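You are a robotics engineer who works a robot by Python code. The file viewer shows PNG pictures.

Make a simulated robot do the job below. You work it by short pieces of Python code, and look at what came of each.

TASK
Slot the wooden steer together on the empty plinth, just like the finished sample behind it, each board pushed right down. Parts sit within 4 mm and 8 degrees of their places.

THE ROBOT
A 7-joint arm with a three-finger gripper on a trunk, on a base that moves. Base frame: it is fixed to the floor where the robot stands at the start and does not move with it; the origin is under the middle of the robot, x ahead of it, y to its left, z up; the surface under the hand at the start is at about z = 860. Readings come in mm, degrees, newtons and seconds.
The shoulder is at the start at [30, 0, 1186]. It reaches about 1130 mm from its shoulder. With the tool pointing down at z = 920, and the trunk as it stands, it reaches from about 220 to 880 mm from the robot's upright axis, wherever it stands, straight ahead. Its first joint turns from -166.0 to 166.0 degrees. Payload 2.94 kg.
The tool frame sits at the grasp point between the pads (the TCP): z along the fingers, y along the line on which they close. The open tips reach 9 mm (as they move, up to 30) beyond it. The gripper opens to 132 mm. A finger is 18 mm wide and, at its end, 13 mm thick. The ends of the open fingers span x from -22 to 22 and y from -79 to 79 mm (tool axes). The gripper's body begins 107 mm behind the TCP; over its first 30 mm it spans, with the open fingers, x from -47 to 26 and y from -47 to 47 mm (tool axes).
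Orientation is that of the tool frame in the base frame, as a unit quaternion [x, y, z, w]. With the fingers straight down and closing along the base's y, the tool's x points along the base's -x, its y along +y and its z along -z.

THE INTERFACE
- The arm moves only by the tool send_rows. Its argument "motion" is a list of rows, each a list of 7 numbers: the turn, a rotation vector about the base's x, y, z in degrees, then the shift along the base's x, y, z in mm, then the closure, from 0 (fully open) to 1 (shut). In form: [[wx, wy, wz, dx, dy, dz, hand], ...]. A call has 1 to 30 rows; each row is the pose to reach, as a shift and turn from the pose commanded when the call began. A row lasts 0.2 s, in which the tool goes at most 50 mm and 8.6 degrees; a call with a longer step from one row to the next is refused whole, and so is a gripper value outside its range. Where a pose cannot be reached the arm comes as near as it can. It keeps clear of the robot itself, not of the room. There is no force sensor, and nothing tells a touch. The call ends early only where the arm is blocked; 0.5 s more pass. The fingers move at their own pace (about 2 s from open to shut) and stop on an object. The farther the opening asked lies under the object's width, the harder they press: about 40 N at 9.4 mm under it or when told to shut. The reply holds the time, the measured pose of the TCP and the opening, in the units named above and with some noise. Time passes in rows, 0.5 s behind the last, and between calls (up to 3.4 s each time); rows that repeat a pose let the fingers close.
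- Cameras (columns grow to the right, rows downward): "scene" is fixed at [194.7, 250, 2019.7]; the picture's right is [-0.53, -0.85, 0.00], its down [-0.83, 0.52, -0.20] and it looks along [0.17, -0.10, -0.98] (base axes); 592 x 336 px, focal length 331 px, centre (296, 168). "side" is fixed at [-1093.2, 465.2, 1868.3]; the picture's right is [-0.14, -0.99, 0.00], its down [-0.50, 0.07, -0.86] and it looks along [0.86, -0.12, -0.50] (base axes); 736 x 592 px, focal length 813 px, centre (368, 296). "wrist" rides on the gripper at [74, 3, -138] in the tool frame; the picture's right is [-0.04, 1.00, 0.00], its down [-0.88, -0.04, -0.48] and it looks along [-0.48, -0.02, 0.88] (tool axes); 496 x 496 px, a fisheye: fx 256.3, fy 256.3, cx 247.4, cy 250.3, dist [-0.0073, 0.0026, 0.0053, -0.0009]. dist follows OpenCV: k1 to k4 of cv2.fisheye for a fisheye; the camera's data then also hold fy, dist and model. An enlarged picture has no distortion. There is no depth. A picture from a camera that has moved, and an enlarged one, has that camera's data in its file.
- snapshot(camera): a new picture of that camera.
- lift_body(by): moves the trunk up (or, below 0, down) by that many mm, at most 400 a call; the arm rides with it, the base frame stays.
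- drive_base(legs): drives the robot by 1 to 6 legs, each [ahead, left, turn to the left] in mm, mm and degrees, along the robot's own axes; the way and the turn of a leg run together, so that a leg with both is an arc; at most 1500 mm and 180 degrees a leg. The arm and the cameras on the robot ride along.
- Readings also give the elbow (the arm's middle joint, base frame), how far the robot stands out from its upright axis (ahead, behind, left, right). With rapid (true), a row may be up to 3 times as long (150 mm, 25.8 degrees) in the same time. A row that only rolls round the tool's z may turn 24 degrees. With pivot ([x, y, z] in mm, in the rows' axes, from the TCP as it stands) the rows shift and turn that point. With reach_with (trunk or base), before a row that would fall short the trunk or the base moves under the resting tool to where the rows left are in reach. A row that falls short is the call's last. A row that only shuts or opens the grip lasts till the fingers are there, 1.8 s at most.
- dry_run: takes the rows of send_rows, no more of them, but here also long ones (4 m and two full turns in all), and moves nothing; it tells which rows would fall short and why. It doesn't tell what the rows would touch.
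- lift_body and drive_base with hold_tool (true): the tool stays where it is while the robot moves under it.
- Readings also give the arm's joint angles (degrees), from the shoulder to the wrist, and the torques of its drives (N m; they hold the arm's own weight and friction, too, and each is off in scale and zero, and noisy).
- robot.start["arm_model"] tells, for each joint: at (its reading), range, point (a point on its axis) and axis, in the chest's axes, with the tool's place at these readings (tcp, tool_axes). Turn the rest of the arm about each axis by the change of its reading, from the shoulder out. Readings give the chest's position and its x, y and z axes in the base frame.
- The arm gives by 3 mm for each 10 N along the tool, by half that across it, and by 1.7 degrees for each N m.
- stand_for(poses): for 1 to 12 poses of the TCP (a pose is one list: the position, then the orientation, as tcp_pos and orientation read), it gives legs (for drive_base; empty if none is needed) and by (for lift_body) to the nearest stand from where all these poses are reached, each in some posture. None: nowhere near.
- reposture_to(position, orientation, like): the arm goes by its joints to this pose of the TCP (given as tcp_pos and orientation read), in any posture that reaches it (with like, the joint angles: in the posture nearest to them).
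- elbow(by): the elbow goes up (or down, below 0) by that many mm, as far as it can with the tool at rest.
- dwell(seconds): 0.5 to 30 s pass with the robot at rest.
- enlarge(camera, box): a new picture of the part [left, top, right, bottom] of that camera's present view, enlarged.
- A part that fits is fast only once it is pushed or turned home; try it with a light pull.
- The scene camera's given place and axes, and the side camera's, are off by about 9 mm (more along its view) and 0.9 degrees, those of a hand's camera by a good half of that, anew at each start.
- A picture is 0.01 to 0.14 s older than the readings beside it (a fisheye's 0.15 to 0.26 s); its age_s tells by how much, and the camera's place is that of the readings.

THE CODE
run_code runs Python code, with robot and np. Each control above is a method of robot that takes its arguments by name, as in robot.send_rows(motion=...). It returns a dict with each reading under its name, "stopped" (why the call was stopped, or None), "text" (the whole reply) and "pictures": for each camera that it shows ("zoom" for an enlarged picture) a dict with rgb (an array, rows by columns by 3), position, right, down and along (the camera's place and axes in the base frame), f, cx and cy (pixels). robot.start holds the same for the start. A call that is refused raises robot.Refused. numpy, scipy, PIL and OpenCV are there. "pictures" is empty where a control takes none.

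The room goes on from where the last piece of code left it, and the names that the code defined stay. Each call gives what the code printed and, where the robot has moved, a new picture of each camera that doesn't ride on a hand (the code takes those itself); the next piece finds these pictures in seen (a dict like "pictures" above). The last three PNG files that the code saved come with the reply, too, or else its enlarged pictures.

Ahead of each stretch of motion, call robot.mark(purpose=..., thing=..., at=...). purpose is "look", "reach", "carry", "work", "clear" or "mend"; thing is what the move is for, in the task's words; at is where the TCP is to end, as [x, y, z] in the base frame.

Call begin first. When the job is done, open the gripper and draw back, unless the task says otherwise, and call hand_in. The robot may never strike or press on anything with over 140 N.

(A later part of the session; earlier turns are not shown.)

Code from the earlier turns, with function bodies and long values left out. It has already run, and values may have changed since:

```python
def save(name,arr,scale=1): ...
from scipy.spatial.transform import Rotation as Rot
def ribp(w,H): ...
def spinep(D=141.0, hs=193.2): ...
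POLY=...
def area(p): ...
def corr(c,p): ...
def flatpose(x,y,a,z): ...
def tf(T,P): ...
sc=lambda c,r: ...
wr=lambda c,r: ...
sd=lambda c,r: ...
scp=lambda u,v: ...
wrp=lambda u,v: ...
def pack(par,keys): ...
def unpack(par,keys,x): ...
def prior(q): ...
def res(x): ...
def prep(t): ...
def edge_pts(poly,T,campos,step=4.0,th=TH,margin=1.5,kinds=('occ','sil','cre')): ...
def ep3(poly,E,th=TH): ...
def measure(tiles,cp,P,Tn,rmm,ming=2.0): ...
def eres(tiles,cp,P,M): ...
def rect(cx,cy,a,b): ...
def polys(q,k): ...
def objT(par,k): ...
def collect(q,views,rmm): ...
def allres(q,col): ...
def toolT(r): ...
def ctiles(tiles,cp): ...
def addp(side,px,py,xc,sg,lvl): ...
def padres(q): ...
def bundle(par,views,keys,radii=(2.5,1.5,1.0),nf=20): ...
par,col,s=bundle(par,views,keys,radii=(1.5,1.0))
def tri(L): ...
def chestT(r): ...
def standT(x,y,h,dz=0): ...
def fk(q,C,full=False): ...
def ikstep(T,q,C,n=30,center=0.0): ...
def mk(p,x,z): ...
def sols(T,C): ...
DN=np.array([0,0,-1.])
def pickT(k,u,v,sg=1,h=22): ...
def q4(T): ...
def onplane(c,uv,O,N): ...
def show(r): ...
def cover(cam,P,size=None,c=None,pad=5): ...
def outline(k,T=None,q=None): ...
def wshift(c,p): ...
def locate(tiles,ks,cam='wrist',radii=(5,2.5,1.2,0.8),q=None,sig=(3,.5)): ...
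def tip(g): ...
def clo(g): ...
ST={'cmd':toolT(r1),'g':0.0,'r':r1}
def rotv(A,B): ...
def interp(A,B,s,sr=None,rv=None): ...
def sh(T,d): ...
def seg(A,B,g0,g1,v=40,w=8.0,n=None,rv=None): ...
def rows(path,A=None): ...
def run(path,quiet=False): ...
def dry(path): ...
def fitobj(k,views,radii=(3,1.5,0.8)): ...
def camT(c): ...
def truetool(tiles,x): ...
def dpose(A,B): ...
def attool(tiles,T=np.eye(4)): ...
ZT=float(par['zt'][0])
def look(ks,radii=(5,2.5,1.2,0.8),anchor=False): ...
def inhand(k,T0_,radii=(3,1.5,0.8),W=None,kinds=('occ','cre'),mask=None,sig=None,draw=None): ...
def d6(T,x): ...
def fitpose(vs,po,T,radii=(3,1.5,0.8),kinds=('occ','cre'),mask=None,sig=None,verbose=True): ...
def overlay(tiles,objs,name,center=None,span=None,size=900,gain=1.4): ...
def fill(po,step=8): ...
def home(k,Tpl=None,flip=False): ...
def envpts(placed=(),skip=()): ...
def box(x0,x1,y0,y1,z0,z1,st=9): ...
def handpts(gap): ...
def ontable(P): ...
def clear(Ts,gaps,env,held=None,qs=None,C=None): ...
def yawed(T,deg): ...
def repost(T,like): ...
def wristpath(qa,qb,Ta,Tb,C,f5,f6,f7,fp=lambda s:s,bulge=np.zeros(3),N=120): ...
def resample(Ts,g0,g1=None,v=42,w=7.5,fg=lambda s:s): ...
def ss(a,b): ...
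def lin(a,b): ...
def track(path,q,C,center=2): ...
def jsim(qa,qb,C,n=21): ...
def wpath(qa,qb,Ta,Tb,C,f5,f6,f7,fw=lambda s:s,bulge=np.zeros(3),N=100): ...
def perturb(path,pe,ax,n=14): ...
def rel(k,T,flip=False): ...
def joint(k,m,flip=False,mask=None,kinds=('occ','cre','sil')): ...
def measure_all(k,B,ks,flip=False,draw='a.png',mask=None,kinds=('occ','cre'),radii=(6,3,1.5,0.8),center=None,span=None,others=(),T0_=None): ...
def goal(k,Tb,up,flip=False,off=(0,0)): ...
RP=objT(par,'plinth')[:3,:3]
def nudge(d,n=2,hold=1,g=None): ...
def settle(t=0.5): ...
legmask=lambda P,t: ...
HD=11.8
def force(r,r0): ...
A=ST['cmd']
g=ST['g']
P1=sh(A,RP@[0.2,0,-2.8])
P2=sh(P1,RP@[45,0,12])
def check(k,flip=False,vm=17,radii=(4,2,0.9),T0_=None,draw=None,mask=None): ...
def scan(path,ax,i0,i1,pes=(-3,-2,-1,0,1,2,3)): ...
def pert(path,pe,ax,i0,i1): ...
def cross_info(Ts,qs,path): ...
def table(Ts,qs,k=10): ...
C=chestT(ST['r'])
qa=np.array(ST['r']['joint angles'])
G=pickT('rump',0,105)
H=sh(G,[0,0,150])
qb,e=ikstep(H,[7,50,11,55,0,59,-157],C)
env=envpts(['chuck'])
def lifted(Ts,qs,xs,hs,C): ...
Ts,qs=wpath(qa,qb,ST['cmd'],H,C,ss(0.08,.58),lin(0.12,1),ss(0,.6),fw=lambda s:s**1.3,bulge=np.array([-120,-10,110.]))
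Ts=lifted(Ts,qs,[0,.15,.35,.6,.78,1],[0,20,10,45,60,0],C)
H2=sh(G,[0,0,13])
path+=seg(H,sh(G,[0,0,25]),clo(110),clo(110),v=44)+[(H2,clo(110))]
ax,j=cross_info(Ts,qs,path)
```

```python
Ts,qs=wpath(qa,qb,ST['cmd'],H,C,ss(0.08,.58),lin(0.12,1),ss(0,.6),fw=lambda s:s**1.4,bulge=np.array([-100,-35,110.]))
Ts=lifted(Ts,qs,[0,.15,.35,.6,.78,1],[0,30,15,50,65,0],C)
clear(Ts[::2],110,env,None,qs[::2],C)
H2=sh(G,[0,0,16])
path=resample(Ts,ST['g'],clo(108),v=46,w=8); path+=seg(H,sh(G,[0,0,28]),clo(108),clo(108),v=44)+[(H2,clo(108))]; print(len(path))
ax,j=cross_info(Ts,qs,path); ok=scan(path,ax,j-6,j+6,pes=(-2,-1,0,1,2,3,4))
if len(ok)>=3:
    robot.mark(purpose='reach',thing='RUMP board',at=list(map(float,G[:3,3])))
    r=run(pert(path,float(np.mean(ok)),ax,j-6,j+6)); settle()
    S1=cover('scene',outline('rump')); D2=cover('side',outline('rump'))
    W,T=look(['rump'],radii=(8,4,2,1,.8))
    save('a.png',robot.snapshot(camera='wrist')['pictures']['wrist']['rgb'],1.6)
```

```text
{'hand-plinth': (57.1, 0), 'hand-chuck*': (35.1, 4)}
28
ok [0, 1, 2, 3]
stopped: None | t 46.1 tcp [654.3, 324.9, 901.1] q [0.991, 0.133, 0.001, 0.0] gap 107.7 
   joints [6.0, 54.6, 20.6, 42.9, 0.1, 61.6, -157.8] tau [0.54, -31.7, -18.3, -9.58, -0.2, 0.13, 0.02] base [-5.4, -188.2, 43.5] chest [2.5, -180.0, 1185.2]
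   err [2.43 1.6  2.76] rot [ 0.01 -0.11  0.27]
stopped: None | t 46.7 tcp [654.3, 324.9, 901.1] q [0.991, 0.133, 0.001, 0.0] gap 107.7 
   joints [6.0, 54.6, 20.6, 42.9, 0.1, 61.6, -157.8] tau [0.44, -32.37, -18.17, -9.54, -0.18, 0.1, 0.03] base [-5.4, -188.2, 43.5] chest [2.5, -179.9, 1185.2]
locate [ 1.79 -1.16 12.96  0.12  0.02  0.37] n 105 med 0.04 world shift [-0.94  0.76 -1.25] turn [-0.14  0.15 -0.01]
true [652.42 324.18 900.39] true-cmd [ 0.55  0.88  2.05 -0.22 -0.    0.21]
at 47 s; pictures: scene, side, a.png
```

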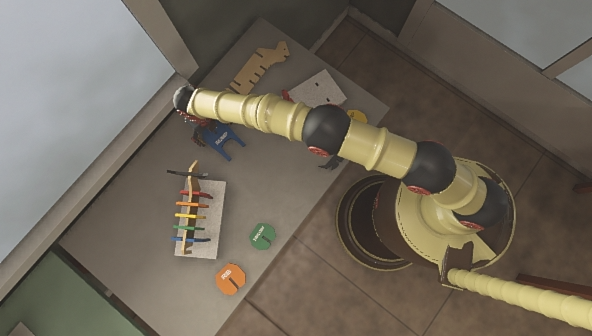

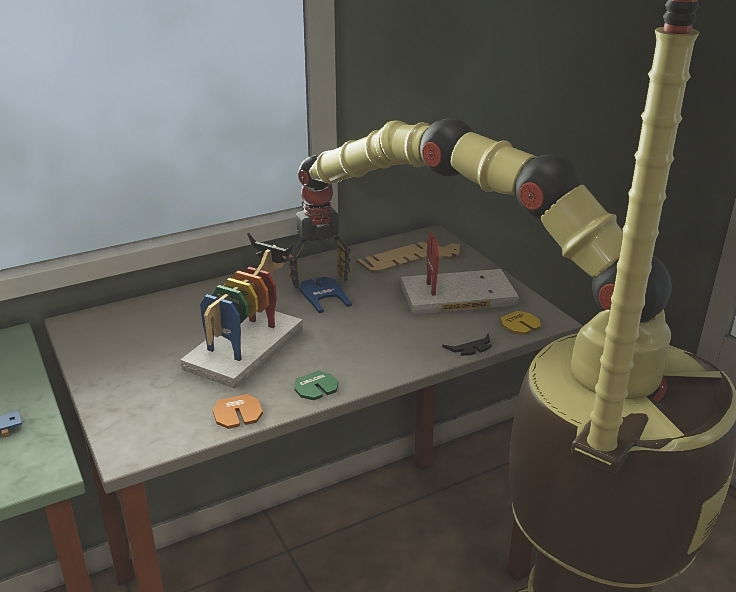

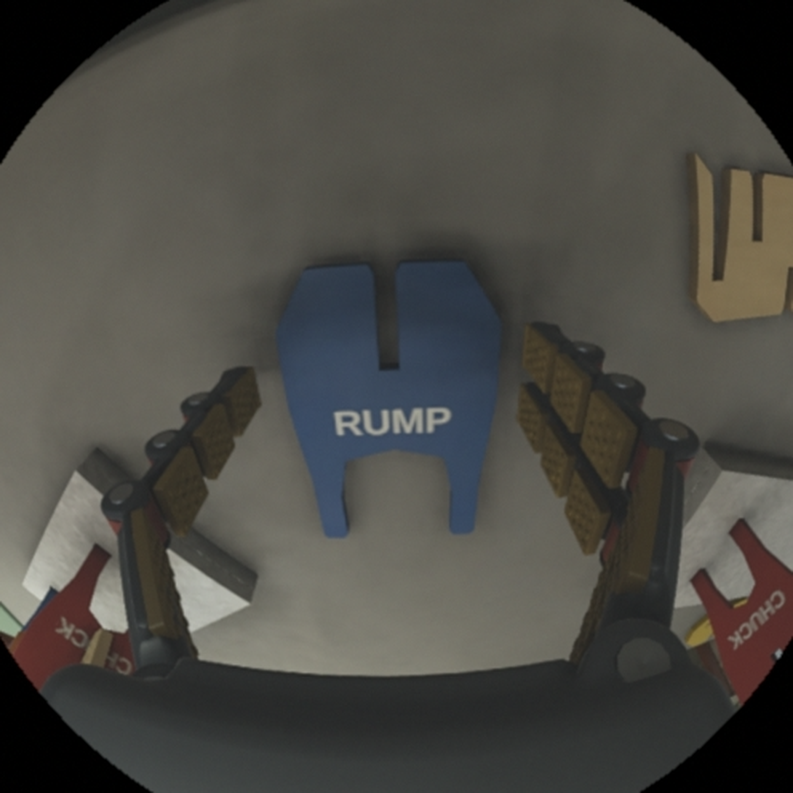

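```python
ST['cmd']=T.copy(); g=ST['g']; gc=clo(96-11)
r=run(seg(ST['cmd'],G,g,g,n=2)+[(G,g),(G,gc),(G,gc)])
BH,W=inhand('rump',np.linalg.inv(G)@objT(par,'rump'),draw='a.png'); print(BH,tip(r['finger_gap']))
C=chestT(ST['r']); g=ST['g']
L1=sh(ST['cmd'],[-2,-3,25]); L2=sh(yawed(ST['cmd'],-4),[-22,-60,150])
qa,e=ikstep(L2,ST['r']['joint angles'],C); qa[4]=0
PRE=sh(home('rump')@np.linalg.inv(BH),[0,0,HD+14]); qb,e=ikstep(PRE,[65,40,50,62,-108,-101,-152],C); print(qa,qb,e)
Ts,qs=wpath(qa,qb,L2,PRE,C,ss(0.48,1),lin(0,.92),ss(.3,1),fw=lambda s:1-(1-s)**1.4,bulge=np.array([-110,-10,90.]))
Ts=lifted(Ts,qs,[0,.2,.4,.6,.8,1],[0,75,70,50,40,0],C)
table(Ts,qs); clear(Ts[::2],96,env,('rump',BH),qs[::2],C)
path=[(L1,g)]+seg(L1,L2,g,g,v=47)+resample(Ts,g,v=46,w=8); print(len(path)); clear([p[0] for p in path[:5]],96,env,('rump',BH))
```

```text
stopped: None | t 48.7 tcp [650.8, 321.9, 883.9] q [0.992, 0.13, 0.001, -0.002] gap 96.0 
   joints [6.0, 55.0, 21.4, 43.3, 0.2, 59.6, -157.3] tau [-0.11, -30.3, -16.78, -8.56, -0.1, -0.14, 0.11] base [-5.4, -188.2, 43.5] chest [2.9, -178.9, 1185.4]
   err [-1.07 -1.4   1.56] rot [ 0.24 -0.08 -0.09]
fit d [-0.11  1.65 -0.99 -0.16  0.03 -0.12] sd [0.04 0.1  0.1  0.14 0.18 0.05] [(170, 0.04)]
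[[  -0.      1.      0.   -103.35]
 [   1.      0.      0.     -0.25]
 [   0.      0.     -1.     20.64]
 [   0.      0.      0.      1.  ]] 23.53798625756415
[   8.61   36.92   23.55   54.49    0.     64.86 -156.11] [  63.9    36.03   50.27   64.12 -108.72 -100.64 -152.37] 8.370737646218303e-07
[[   9.   37.   24.   54.    0.   65. -156.  630.  263. 1032.]
 [  13.   26.   26.   74.    0.   47. -156.  620.  191. 1073.]
 [  18.   17.   29.   87.    0.   29. -156.  627.  123. 1093.]
 [  25.   11.   32.   96.    0.   11. -156.  648.   49. 1096.]
 [  33.    8.   34.  102.    0.   -7. -156.  679.  -36. 1106.]
 [  41.    8.   37.  104.   -0.  -25. -155.  712. -129. 1116.]
 [  49.   11.   40.  102.  -15.  -43. -155.  741. -180. 1128.]
 [  55.   16.   42.   96.  -42.  -61. -154.  742. -150. 1133.]
 [  60.   22.   45.   87.  -73.  -79. -153.  681.  -94. 1112.]
 [  63.   29.   48.   76.  -98.  -97. -153.  591.  -83. 1077.]
 [  64.   36.   50.   64. -109. -101. -152.  576. -102. 1002.]]
{'hand-chuck*': (37.5, 10), 'held-plinth': (10.0, 50), 'held-chuck*': (2.9, 13), 'held-table': (35.9, 50)}
29
{'hand-table': (25.3, 0), 'held-table': (23.8, 0)}
at 49 s; pictures: scene, side, a.png
```

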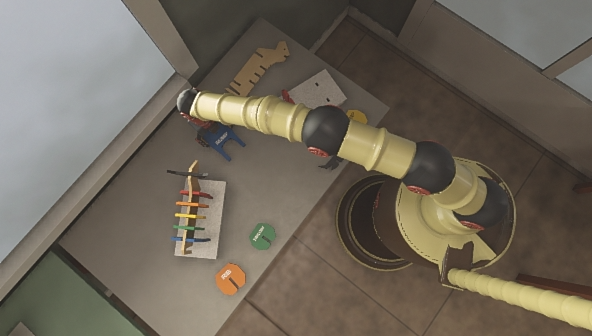

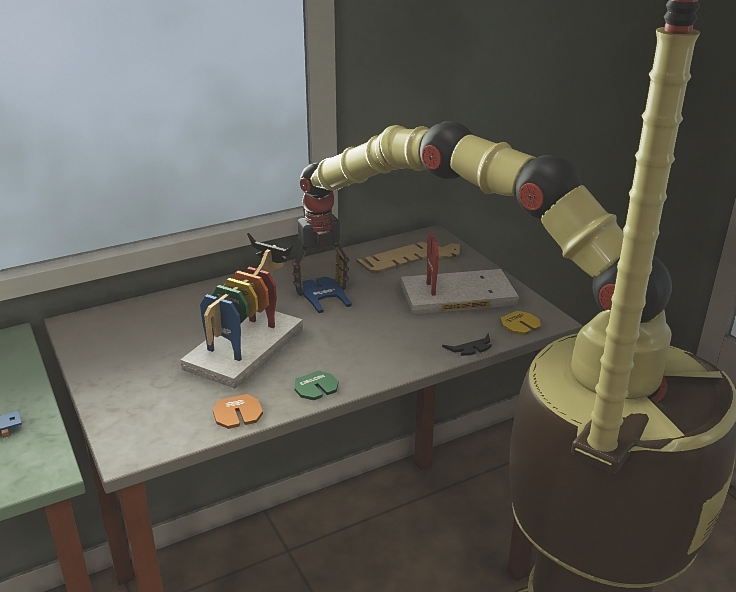

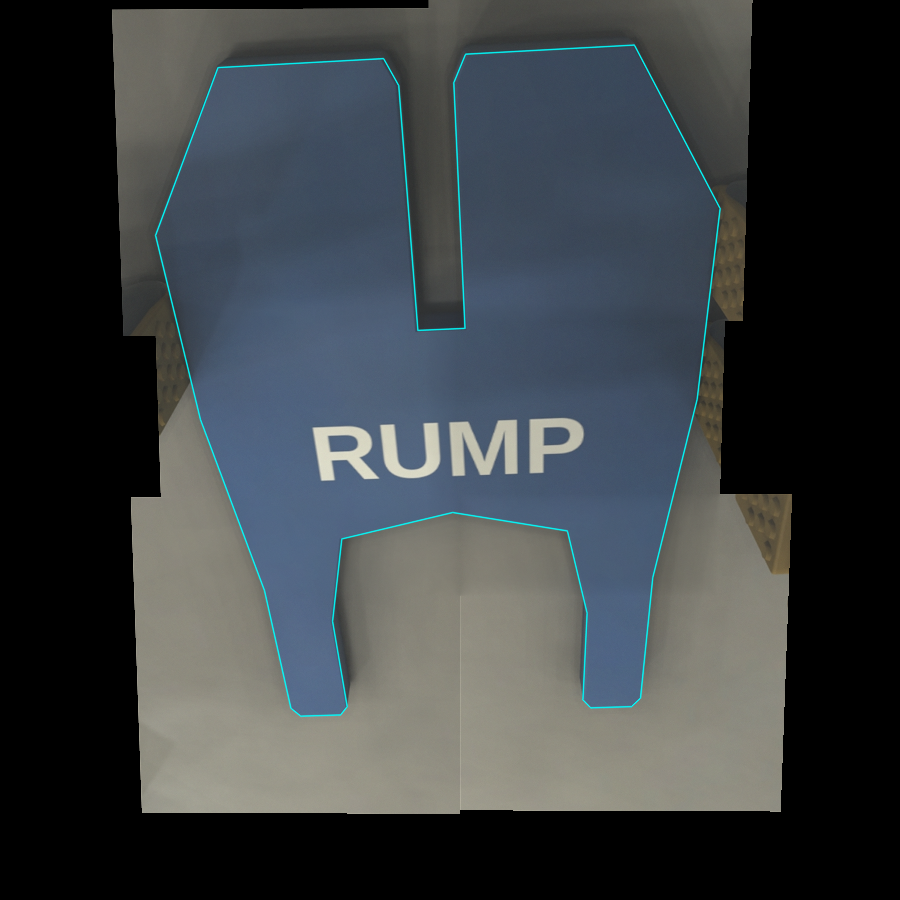

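```python
Ts,qs=wpath(qa,qb,L2,PRE,C,ss(0.44,1),lin(0,.92),ss(.3,1),fw=lambda s:1-(1-s)**1.2,bulge=np.array([-100,0,80.]))
Ts=lifted(Ts,qs,[0,.15,.3,.45,.6,.8,1],[0,95,130,105,60,35,0],C)
table(Ts,qs); clear(Ts[::2],96,env,('rump',BH),qs[::2],C)
path=[(L1,g)]+seg(L1,L2,g,g,v=47)+resample(Ts,g,v=46,w=8); print(len(path))
ax,j=cross_info(Ts,qs,path); ok=scan(path,ax,j-6,j+6,pes=(-4,-3,-2,-1,0,1,2,3))
```

```text
[[   9.   37.   24.   54.    0.   65. -156.  630.  263. 1032.]
 [  12.   27.   26.   71.    0.   47. -156.  629.  210. 1097.]
 [  16.   19.   29.   83.    0.   29. -156.  641.  156. 1137.]
 [  22.   13.   32.   92.    0.   11. -156.  665.   96. 1164.]
 [  28.    9.   34.   98.    0.   -7. -156.  695.   23. 1166.]
 [  36.    9.   37.  101.   -3.  -25. -155.  727.  -56. 1161.]
 [  43.   11.   40.  100.  -22.  -43. -155.  747.  -90. 1150.]
 [  50.   15.   42.   96.  -49.  -61. -154.  729.  -69. 1137.]
 [  56.   22.   45.   88.  -77.  -79. -153.  660.  -45. 1106.]
 [  61.   29.   48.   77. -100.  -97. -153.  581.  -63. 1072.]
 [  64.   36.   50.   64. -109. -101. -152.  576. -102. 1002.]]
{'held-plinth': (10.0, 50), 'held-chuck*': (57.2, 17), 'held-table': (35.9, 50)}
27
ok [0, 1, 2, 3]
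at 49 s; pictures: scene, side
```

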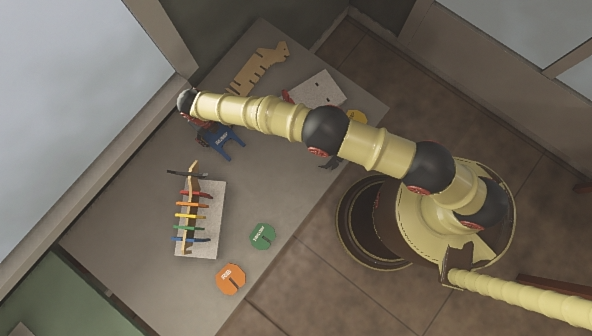

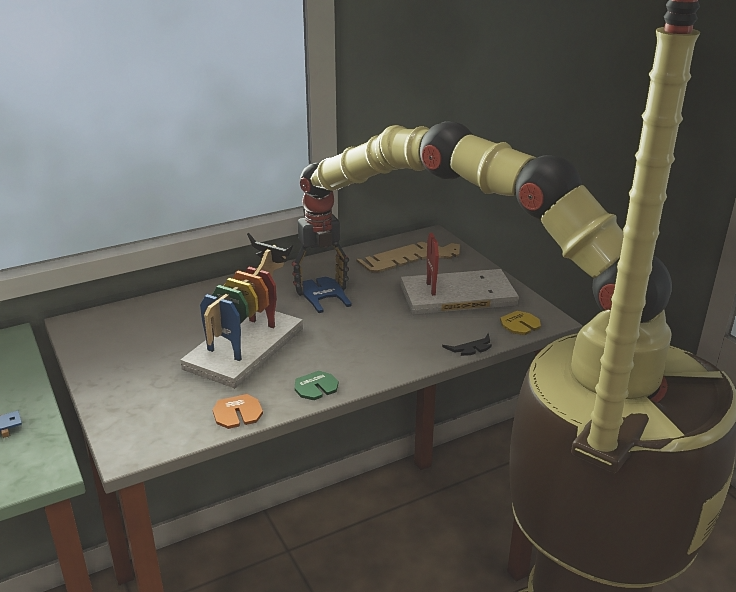

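```python
robot.mark(purpose='carry',thing='RUMP board',at=list(map(float,(home('rump')@np.linalg.inv(BH))[:3,3])))
p=pert(path,1.5,ax,j-6,j+6); END=sh(PRE,[0,0,-5]); p+=[(END,g)]
r=run(p); rfree=settle()
m=measure_all('rump',BH,['plinth','horn','spine','strip','sirloin'],radii=(8,4,2,1,.8))
```

```text
stopped: None | t 55.6 tcp [573.7, -101.3, 997.3] q [-0.493, -0.504, -0.495, 0.508] gap 96.0 
   joints [63.7, 24.4, 81.4, 34.2, -106.5, -103.9, -142.1] tau [0.07, -22.46, -14.9, -6.95, 1.08, -2.53, -0.05] base [-5.4, -188.2, 43.5] chest [1.4, -185.6, 1185.5]
   err [-2.75  0.28  0.56] rot [0.18 0.23 0.29]
stopped: None | t 56.1 tcp [573.8, -101.6, 997.0] q [-0.493, -0.503, -0.495, 0.509] gap 96.0 
   joints [63.7, 24.5, 81.3, 34.2, -106.5, -104.0, -142.0] tau [0.42, -22.72, -14.83, -7.07, 1.12, -2.67, -0.1] base [-5.4, -188.2, 43.5] chest [1.5, -185.7, 1185.5]
locate [ 2.05  0.17 11.52  0.1  -0.07  0.26] n 365 med 0.098 world shift [-0.73 -0.65 -1.2 ] turn [-0.19 -0.06  0.03]
tool true-cmd [-3.32 -1.49 -1.46  0.14  0.36  0.21]
fit d [-0.01  0.21 -0.06  0.03 -0.28  0.05] sd [0.04 0.1  0.11 0.16 0.19 0.05] [(160, 0.03)]
wrist  rel [ 1.08 -4.01 19.61 -0.3   0.17 -0.07]
fit d [ 0.31 -0.39  0.37 -0.11  0.03  0.09] sd [0.1  0.12 0.05 0.03 0.04 0.08] [(320, 0.13), (244, 0.16)]
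fixed  rel [ 1.57 -3.6  19.21 -0.22  0.06 -0.04]
fit d [ 0.01  0.02  0.18 -0.09  0.03  0.02] sd [0.03 0.06 0.03 0.03 0.04 0.04] [(165, 0.09), (324, 0.16), (244, 0.17)]
joint  rel [ 1.36 -3.98 19.63 -0.28  0.08 -0.04]
at 56 s; pictures: scene, side, a.png
```

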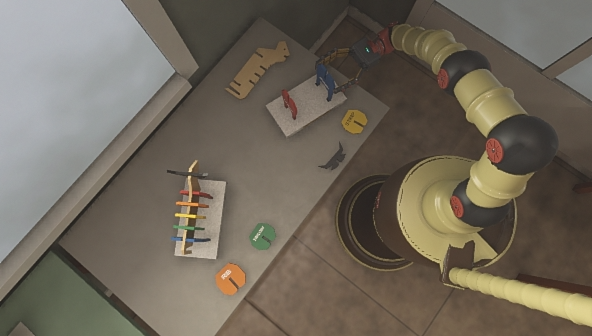

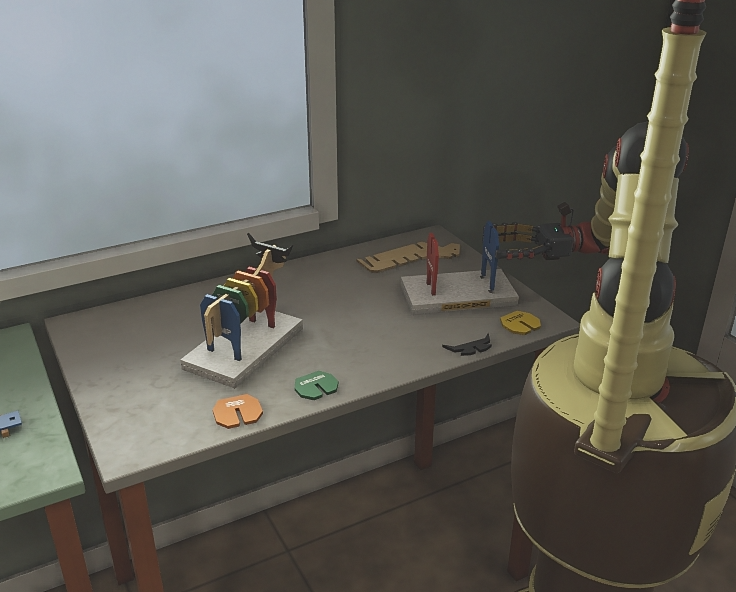

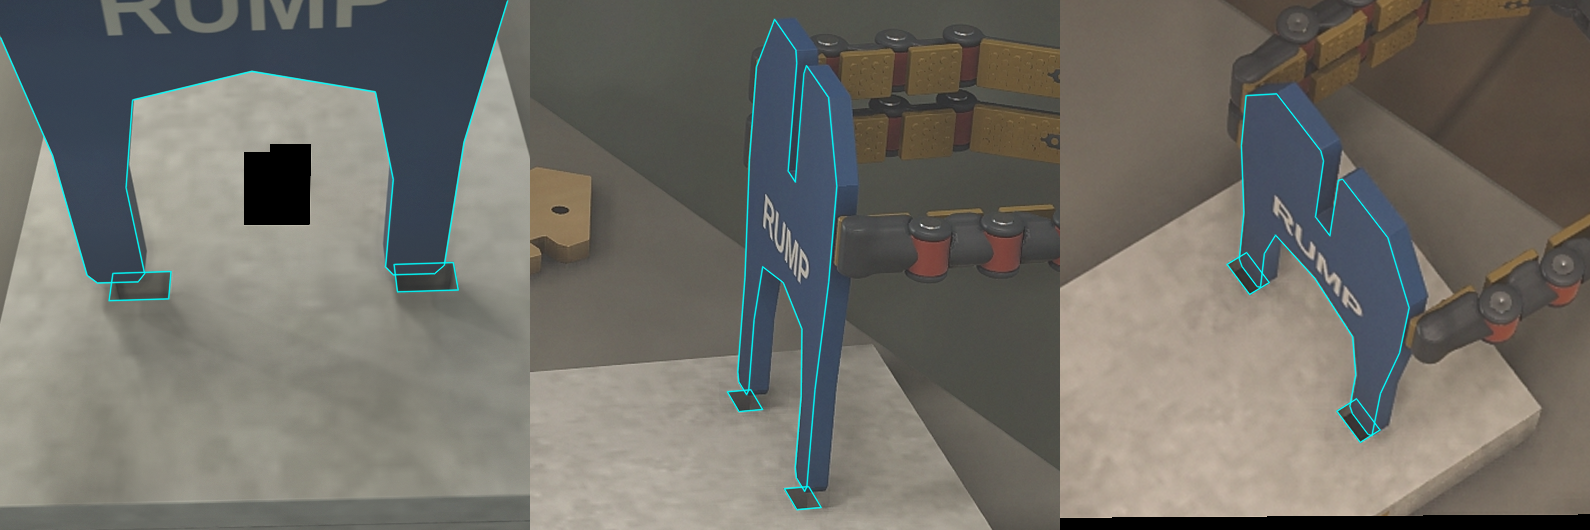

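```python
ST['cmd']=m['T'].copy(); g=ST['g']
r=run(seg(ST['cmd'],goal('rump',m['Tj'],HD+1.5,off=(0.1,0)),g,g,n=2)); rfree=settle()
m=measure_all('rump',m['B'],['plinth','horn','spine','strip','sirloin'],radii=(6,3,1.5,.8))
```

```text
stopped: None | t 56.8 tcp [576.7, -100.5, 990.1] q [-0.493, -0.506, -0.495, 0.506] gap 96.0 
   joints [63.5, 25.9, 80.9, 33.4, -106.6, -103.7, -142.4] tau [0.5, -23.93, -14.84, -6.88, 1.24, -2.49, -0.12] base [-5.4, -188.2, 43.5] chest [1.7, -185.7, 1185.5]
   err [0.11 1.1  1.12] rot [-0.11 -0.07  0.04]
stopped: None | t 57.3 tcp [576.6, -100.5, 990.3] q [-0.493, -0.506, -0.495, 0.506] gap 96.0 
   joints [63.5, 25.7, 80.9, 33.5, -106.6, -103.6, -142.5] tau [0.39, -22.56, -14.91, -7.22, 1.18, -2.71, -0.05] base [-5.4, -188.2, 43.5] chest [1.6, -185.7, 1185.5]
locate [ 1.07  1.33 10.93  0.17 -0.08  0.29] n 377 med 0.092 world shift [-1.7  -1.75 -1.91] turn [-0.12 -0.03  0.02]
tool true-cmd [-0.66 -0.65 -0.45 -0.21 -0.08 -0.04]
fit d [ 0.02 -0.02  0.06  0.03 -0.01  0.01] sd [0.04 0.09 0.11 0.16 0.21 0.05] [(162, 0.02)]
wrist  rel [ 0.85 -0.53 12.73  0.06 -0.09 -0.08]
fit d [ 0.18 -0.44  0.04 -0.16  0.05  0.09] sd [0.11 0.13 0.05 0.04 0.04 0.09] [(316, 0.14), (236, 0.16)]
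fixed  rel [ 1.07 -0.25 12.29  0.15 -0.24 -0.03]
fit d [-0.   -0.13 -0.07 -0.16  0.05  0.02] sd [0.03 0.06 0.03 0.03 0.04 0.04] [(162, 0.03), (321, 0.15), (236, 0.16)]
joint  rel [ 0.97 -0.51 12.6   0.08 -0.25 -0.03]
at 57 s; pictures: scene, side, a.png
```

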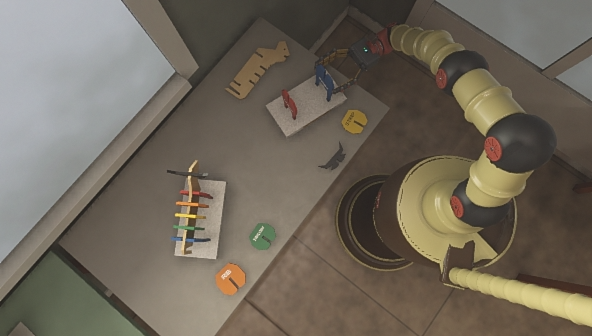

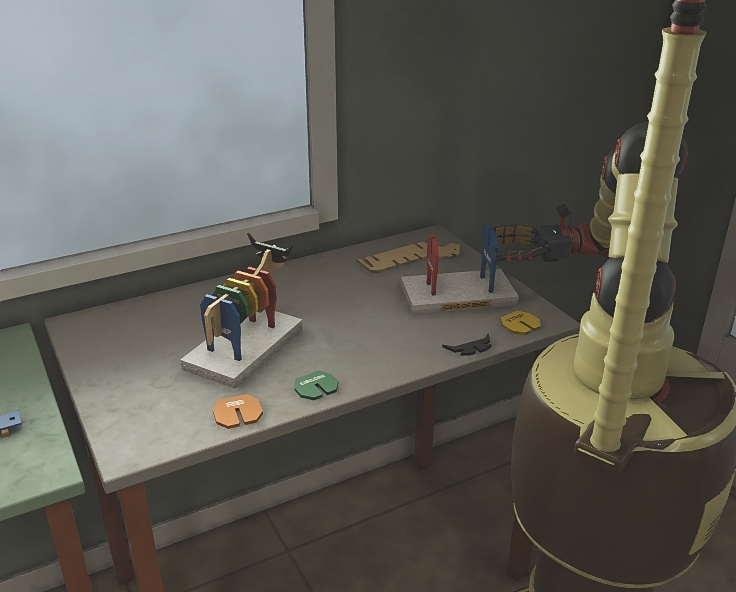

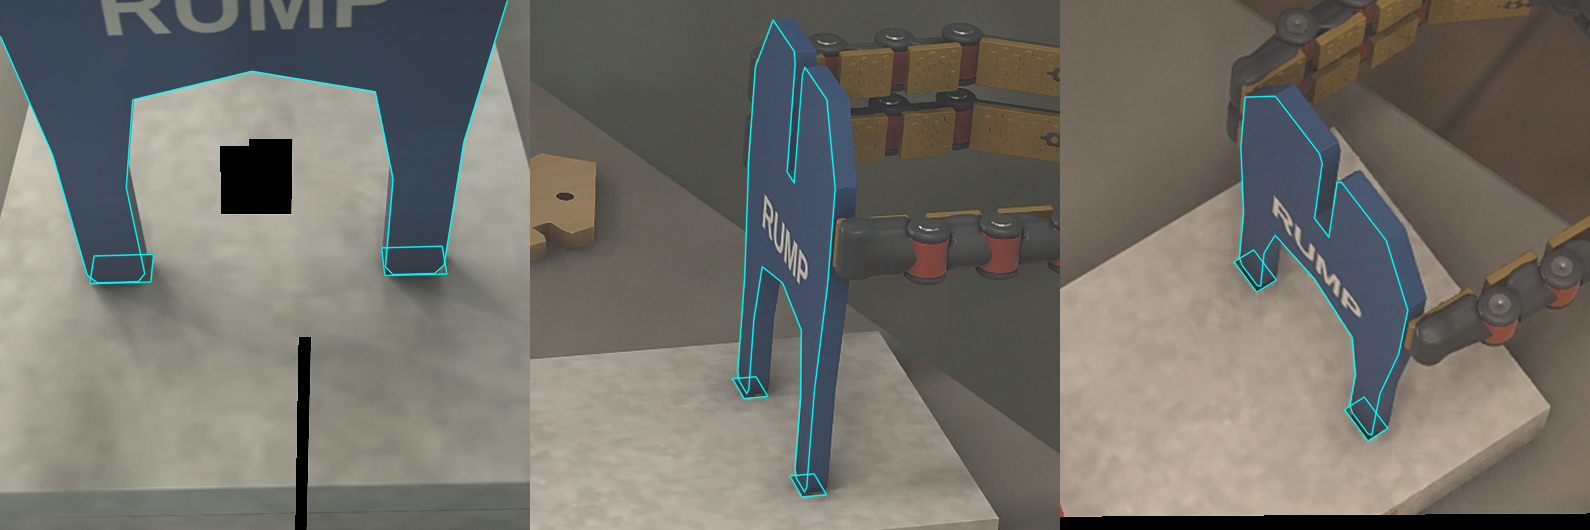

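```python
robot.mark(purpose='work',thing='RUMP board',at=list(map(float,(home('rump')@np.linalg.inv(m['B']))[:3,3])))
A=ST['cmd']; P1=sh(A,RP@[-1.05,0.5,0]); P2=sh(A,RP@[-1.15,0.5,-3.6])
r=run([(P1,g),(P1,g)]+seg(P1,P2,g,g,n=2)+[(P2,g)]); f=force(r,rfree); print('force',f)
if f[2]<3:
    r=nudge([0.1,0,-11.8],n=4,hold=1); print('force',force(r,rfree))
r=settle(); print('force',force(r,rfree))
m=measure_all('rump',m['B'],['plinth','horn','spine','strip','sirloin'],mask=legmask,radii=(8,4,2,1,.8))
```

```text
stopped: None | t 59.0 tcp [578.1, -98.4, 986.1] q [0.493, 0.506, 0.495, -0.506] gap 96.0 
   joints [63.4, 27.0, 77.6, 37.0, -106.9, -103.1, -143.9] tau [0.17, -23.0, -14.87, -6.76, 1.15, -2.8, -0.06] base [-5.4, -188.2, 43.5] chest [1.6, -185.7, 1185.5]
   err [1.03 2.04 0.72] rot [-0.11 -0.07  0.04]
force [ 0.33 -0.81 -0.25]
stopped: None | t 60.2 tcp [577.0, -100.8, 975.9] q [-0.492, -0.506, -0.494, 0.507] gap 96.0 
   joints [63.4, 28.9, 77.2, 36.1, -106.9, -103.1, -144.3] tau [-0.88, -20.63, -12.81, -6.12, 0.36, -0.32, -0.17] base [-5.4, -188.2, 43.5] chest [0.3, -185.4, 1184.8]
   err [-0.07 -0.26  2.32] rot [-0.05 -0.01  0.21]
force [-2.56 -1.54  7.99]
stopped: None | t 60.7 tcp [577.1, -100.7, 975.9] q [-0.492, -0.505, -0.496, 0.507] gap 96.0 
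   joints [63.4, 28.9, 77.1, 36.0, -106.9, -103.1, -144.2] tau [-0.51, -20.45, -13.03, -6.0, 0.45, 0.0, -0.23] base [-5.4, -188.2, 43.5] chest [0.1, -185.4, 1184.8]
force [-3.45 -1.46  8.7 ]
locate [3.22 0.6  9.86 0.14 0.03 0.4 ] n 389 med 0.092 world shift [ 0.51 -2.29 -0.86] turn [-0.16  0.01 -0.12]
tool true-cmd [ 0.03 -1.38  2.72 -0.09  0.03  0.03]
fit d [-0.01  0.03 -0.02  0.09  0.01 -0.02] sd [0.04 0.09 0.11 0.25 0.24 0.06] [(148, 0.03)]
wrist  rel [ 0.21  0.4   0.58 -0.07  0.12  0.  ]
fit d [ 0.21 -0.54  0.07 -0.29  0.03  0.13] sd [0.11 0.13 0.06 0.04 0.04 0.09] [(292, 0.13), (214, 0.12)]
fixed  rel [ 0.62  0.76  0.04  0.07 -0.17  0.03]
fit d [-0.01 -0.15 -0.07 -0.3   0.04  0.04] sd [0.03 0.07 0.03 0.03 0.04 0.05] [(151, 0.04), (293, 0.15), (213, 0.12)]
joint  rel [ 0.5   0.45  0.43 -0.02 -0.17  0.04]
at 61 s; pictures: scene, side, a.png
```

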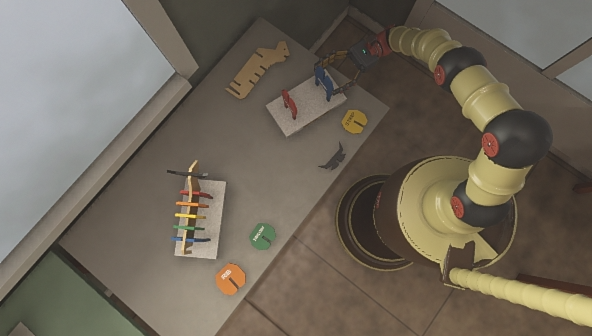

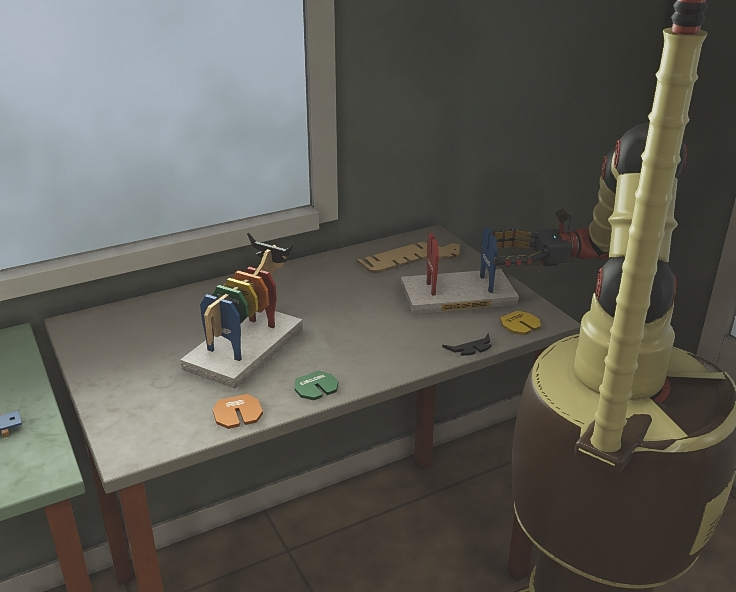

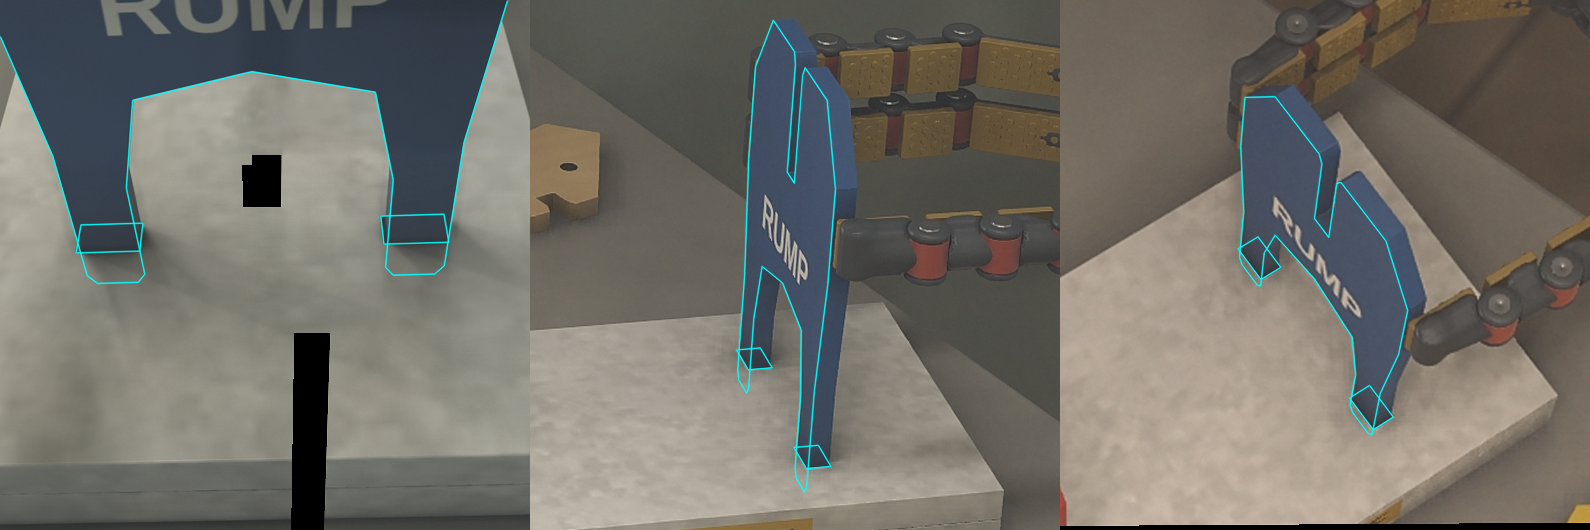

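```python
A=ST['cmd']; g=ST['g']; P1=sh(A,[0,0,1.8]); P2=sh(P1,RP@[32,0,25])
robot.mark(purpose='clear',thing='RUMP board',at=list(map(float,P2[:3,3])))
r=run([(P1,g),(P1,g),(P1,clo(112))]+seg(P1,P2,clo(112),clo(112),n=2))
TR=check('rump',draw='a.png'); TC=check('chuck')
S1=cover('scene',outline('spine')); D2=cover('side',outline('spine')); _=fitobj('spine',[('scene',S1),('side',D2)])
C=chestT(ST['r']); qa=np.array(ST['r']['joint angles']); Tsp=objT(par,'spine')
G=mk(tf(Tsp,[-70,39,0]),-Tsp[:3,0],DN); G[2,3]=ZT+tip(77.8)+0.3; H=sh(G,[0,0,110]); print(G[:3,3])
qb,e=ikstep(H,[27,55,15,43,0,62,-95],C); print(qb,e); qb[4]=0
env=envpts(['chuck','rump'])
Ts,qs=wpath(qa,qb,ST['cmd'],H,C,ss(0.06,.55),lin(0.1,1),ss(0,1),fw=lambda s:s**1.5,bulge=np.array([-90,10,90.]))
Ts=lifted(Ts,qs,[0,.15,.35,.6,.8,1],[0,35,10,20,40,0],C)
table(Ts,qs); clear(Ts[::2],112,env,None,qs[::2],C)
```

```text
stopped: None | t 62.6 tcp [578.9, -131.7, 1001.5] q [-0.493, -0.505, -0.494, 0.507] gap 112.0 
   joints [66.1, 27.3, 75.9, 36.5, -108.7, -105.4, -142.4] tau [0.03, -23.33, -15.13, -7.28, 1.14, -2.56, -0.19] base [-5.4, -188.2, 43.5] chest [2.1, -185.9, 1183.6]
   err [1.21 0.84 1.12] rot [-0.05  0.1   0.1 ]
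rump rel [0.45 0.67 0.18 0.04 0.   0.06] [(302, 0.14), (234, 0.14)]
chuck rel [ 0.6   0.    0.04  0.11 -0.06 -0.25] [(287, 0.1), (219, 0.11)]
spine [799.31 171.14 202.93] moved [-0.01  0.01  0.  ] [np.float64(0.09), np.float64(0.08)]
[790.68  91.46 886.17]
[ 24.87  55.83  11.82  40.91  -0.21  71.39 -94.2 ] 6.259909900149693e-05
[[  66.   27.   76.   36. -109. -105. -142.  578. -133. 1000.]
 [  65.   21.   69.   53. -107. -105. -141.  560. -114. 1080.]
 [  63.   17.   63.   66.  -87.  -86. -137.  659. -106. 1099.]
 [  59.   14.   57.   76.  -56.  -66. -132.  768. -162. 1117.]
 [  54.   12.   50.   82.  -24.  -46. -125.  813. -234. 1114.]
 [  49.   14.   44.   85.   -3.  -27. -118.  808. -232. 1081.]
 [  43.   17.   37.   85.    0.   -7. -111.  794. -161. 1049.]
 [  38.   23.   31.   81.    0.   12. -105.  777.  -89. 1034.]
 [  33.   31.   25.   73.    0.   32.  -99.  765.  -26. 1028.]
 [  29.   41.   18.   61.    0.   52.  -96.  766.   31. 1016.]
 [  25.   56.   12.   41.    0.   71.  -94.  791.   91.  996.]]
{'hand-rump*': (20.5, 3), 'hand-wall': (45.5, 50), 'wrist2-wall': (64.8, 50), 'fore-wall': (58.8, 50)}
at 63 s; pictures: scene, side, a.png
```

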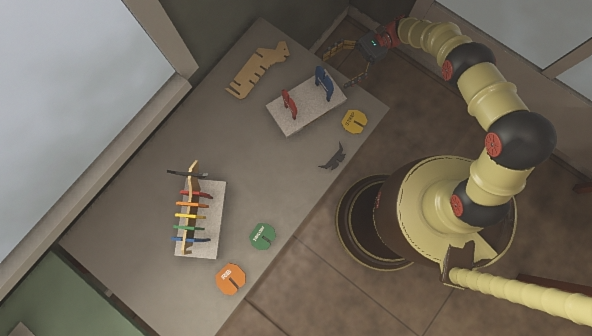

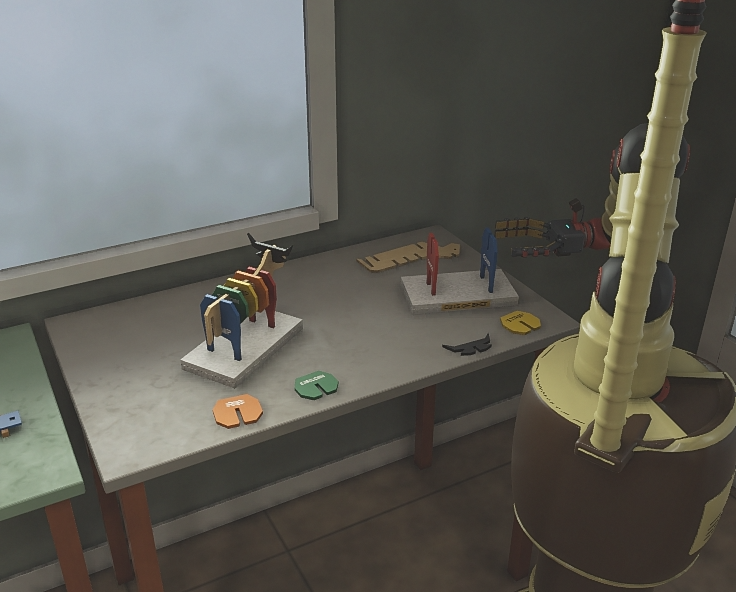

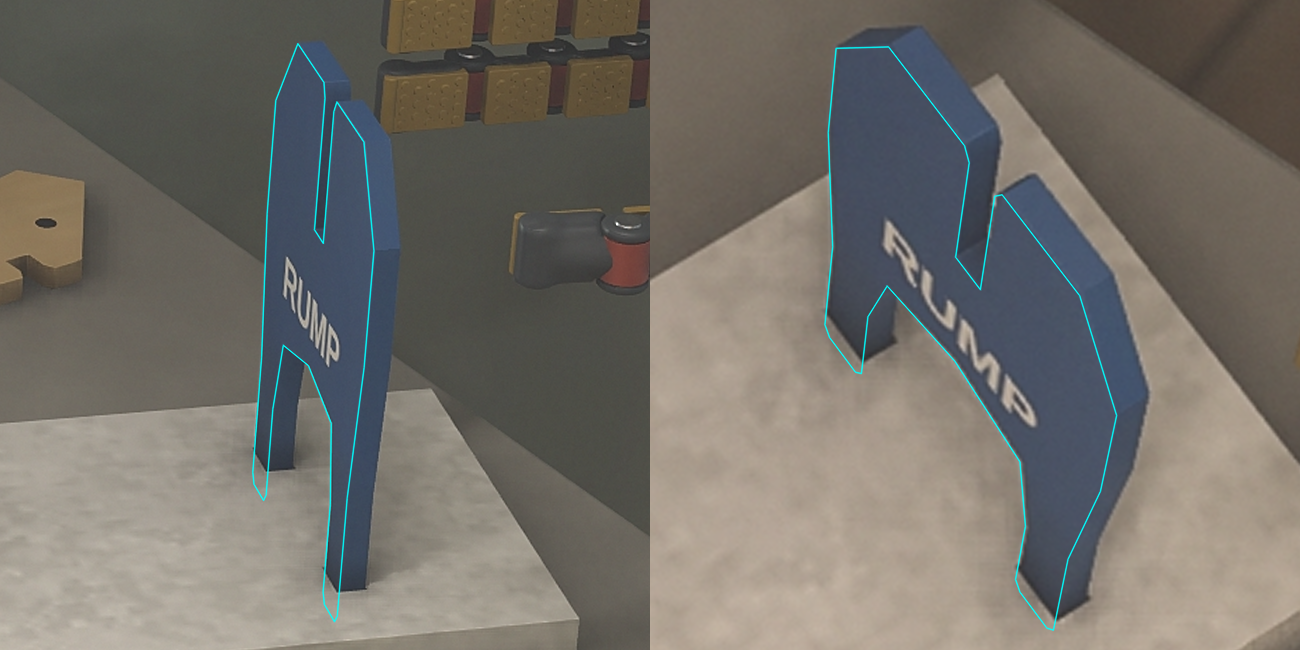

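```python
Ts,qs=wpath(qa,qb,ST['cmd'],H,C,ss(0.06,.55),lin(0.1,1),ss(0,1),fw=lambda s:s**1.5,bulge=np.array([-80,0,80.]))
Ts=lifted(Ts,qs,[0,.12,.35,.6,.8,1],[0,45,15,20,40,0],C)
clear(Ts[::2],112,env,None,qs[::2],C)
go=clo(90); H2=sh(G,[0,0,16])
path=resample(Ts,ST['g'],go,v=46,w=8,fg=ss(.3,.9)); path+=seg(H,sh(G,[0,0,28]),go,go,v=44)+[(H2,go)]; print(len(path))
clear([p[0] for p in path[-4:]],90,env,None,track(path[-4:],qb,C),C)
ax,j=cross_info(Ts,qs,path); ok=scan(path,ax,j-6,j+6,pes=(-3,-2,-1,0,1,2,3,4))
if len(ok)>=3:
    robot.mark(purpose='reach',thing='spine board',at=list(map(float,G[:3,3])))
    r=run(pert(path,float(np.clip(np.mean(ok),-1,1)),ax,j-6,j+6)); settle()
    W,T=look(['spine'],radii=(8,4,2,1,.8))
    save('a.png',robot.snapshot(camera='wrist')['pictures']['wrist']['rgb'],1.6)
```

```text
{'hand-rump*': (25.1, 3), 'hand-wall': (45.5, 50), 'wrist2-wall': (64.8, 50), 'fore-wall': (58.8, 50)}
30
{'hand-table': (18.7, 3), 'hand-wall': (56.5, 3), 'wrist2-wall': (64.8, 0), 'fore-wall': (58.8, 3)}
ok [0]
at 63 s; pictures: scene, side
```

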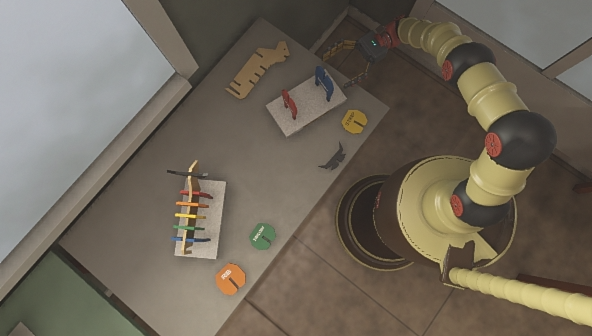

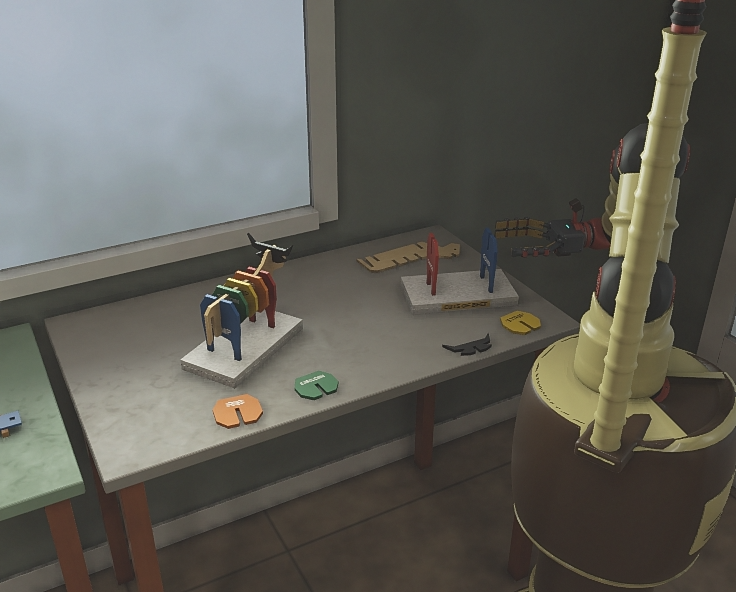

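```python
for pe in(-1,-.5,.5,1,2): print(pe,robot.dry_run(motion=rows(pert(path,pe,ax,j-6,j+6)))['text'][:230])
print(j)
def variant(bx,by,bz,f5e,f6s,pw=1.5):
    Ts,qs=wpath(qa,qb,ST['cmd'],H,C,ss(0.06,f5e),lin(f6s,1),ss(0,1),fw=lambda s:s**pw,bulge=np.array([bx,by,bz],float))
    Ts=lifted(Ts,qs,[0,.12,.35,.6,.8,1],[0,45,15,20,40,0],C); clear(Ts[::2],112,env,None,qs[::2],C)
    path=resample(Ts,ST['g'],go,v=47,w=8.2,fg=ss(.3,.9)); path+=seg(H,sh(G,[0,0,28]),go,go,v=44)+[(H2,go)]
    ax,j=cross_info(Ts,qs,path); print(len(path),j)
    ok=scan(path[:30],ax,j-6,j+6,pes=(-2,-1,-.5,0,.5,1,2)); return path,ax,j,ok
V1=variant(-130,0,100,.5,.1); V2=variant(-130,-10,40,.55,.1); V3=variant(-100,-10,130,.6,.1)
```

```text
-1 would fall short: row 22, 23, 24, 25, 26, 27, 28, 29, 30 (row 22: joint 5 at its end (1 is at the shoulder); short by 11.0 mm and 2.0 degrees; another posture of the arm reaches the last pose; with reach_with the robot looks for a
-0.5 would fall short: row 22, 23, 24, 25, 26, 27, 28, 29, 30 (row 22: joint 5 at its end (1 is at the shoulder); short by 19.0 mm and 4.0 degrees; another posture of the arm reaches the last pose; with reach_with the robot looks for a
0.5 would fall short: row 22, 23, 24, 25, 26, 27, 28, 29, 30 (row 22: the arm can't take that pose from this posture; short by 35.0 mm and 8.0 degrees; another posture of the arm reaches the last pose; with reach_with the robot looks 
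1 would fall short: row 22, 23, 24, 25, 26, 27, 28, 29, 30 (row 22: the arm can't take that pose from this posture; short by 35.0 mm and 8.0 degrees; another posture of the arm reaches the last pose; with reach_with the robot looks 
2 would fall short: row 22, 23, 24, 25, 26, 27, 28, 29, 30 (row 22: joint 7 at its end (1 is at the shoulder); short by 35.0 mm and 8.0 degrees; another posture of the arm reaches the last pose; with reach_with the robot looks for a
21
{'hand-chuck*': (65.6, 46), 'hand-rump*': (24.9, 3), 'hand-wall': (45.5, 50), 'wrist2-wall': (64.8, 50), 'fore-wall': (58.8, 50)}
31 22
ok [0]
{'hand-plinth': (39.5, 33), 'hand-chuck*': (59.5, 46), 'hand-rump*': (5.1, 37), 'hand-table': (57.3, 32), 'hand-wall': (45.5, 50), 'wrist2-wall': (64.8, 50), 'fore-wall': (58.8, 50)}
30 21
ok [0]
{'hand-rump*': (28.3, 2), 'hand-wall': (45.5, 50), 'wrist2-wall': (64.8, 50), 'fore-wall': (58.8, 50)}
30 21
ok [0, 0.5]
at 63 s; pictures: scene, side
```

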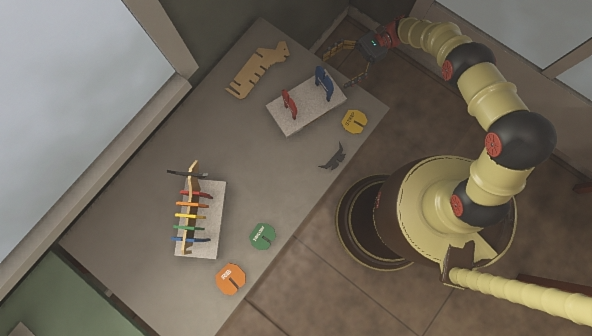

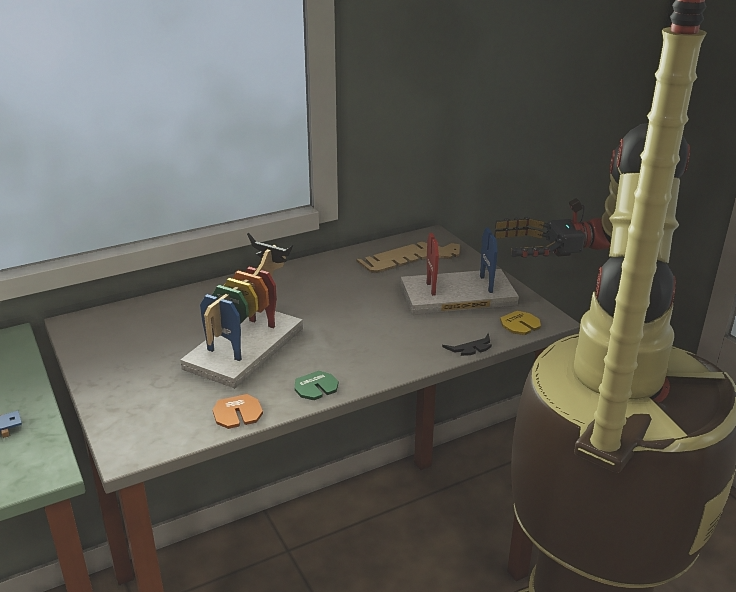

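```python
def variant(bx,by,bz,f5e,j7m,pw=1.5):
    f7=lambda s:((j7m-qa[6])*ss(0,.45)(s)+(qb[6]-j7m)*ss(.66,1)(s))/(qb[6]-qa[6])
    Ts,qs=wpath(qa,qb,ST['cmd'],H,C,ss(0.06,f5e),lin(.1,1),f7,fw=lambda s:s**pw,bulge=np.array([bx,by,bz],float))
    Ts=lifted(Ts,qs,[0,.12,.35,.6,.8,1],[0,45,15,20,40,0],C); clear(Ts[::2],112,env,None,qs[::2],C)
    path=resample(Ts,ST['g'],go,v=47,w=8.2,fg=ss(.3,.9)); path+=seg(H,sh(G,[0,0,28]),go,go,v=44)+[(H2,go)]
    ax,j=cross_info(Ts,qs,path); print(len(path),j)
    ok=scan(path[:30],ax,j-6,j+6,pes=(-2,-1,-.5,0,.5,1,2,3)); return path,ax,j,ok
V1=variant(-100,-10,130,.6,-157); V2=variant(-90,-10,100,.55,-150)
```

```text
{'hand-rump*': (28.4, 2), 'hand-wall': (45.5, 50), 'wrist2-wall': (64.8, 50), 'fore-wall': (58.8, 50)}
31 19
ok [0, 0.5, 1]
{'hand-rump*': (28.0, 2), 'hand-wall': (45.5, 50), 'wrist2-wall': (64.8, 50), 'fore-wall': (58.8, 50)}
31 20
ok [0]
at 63 s; pictures: scene, side
```

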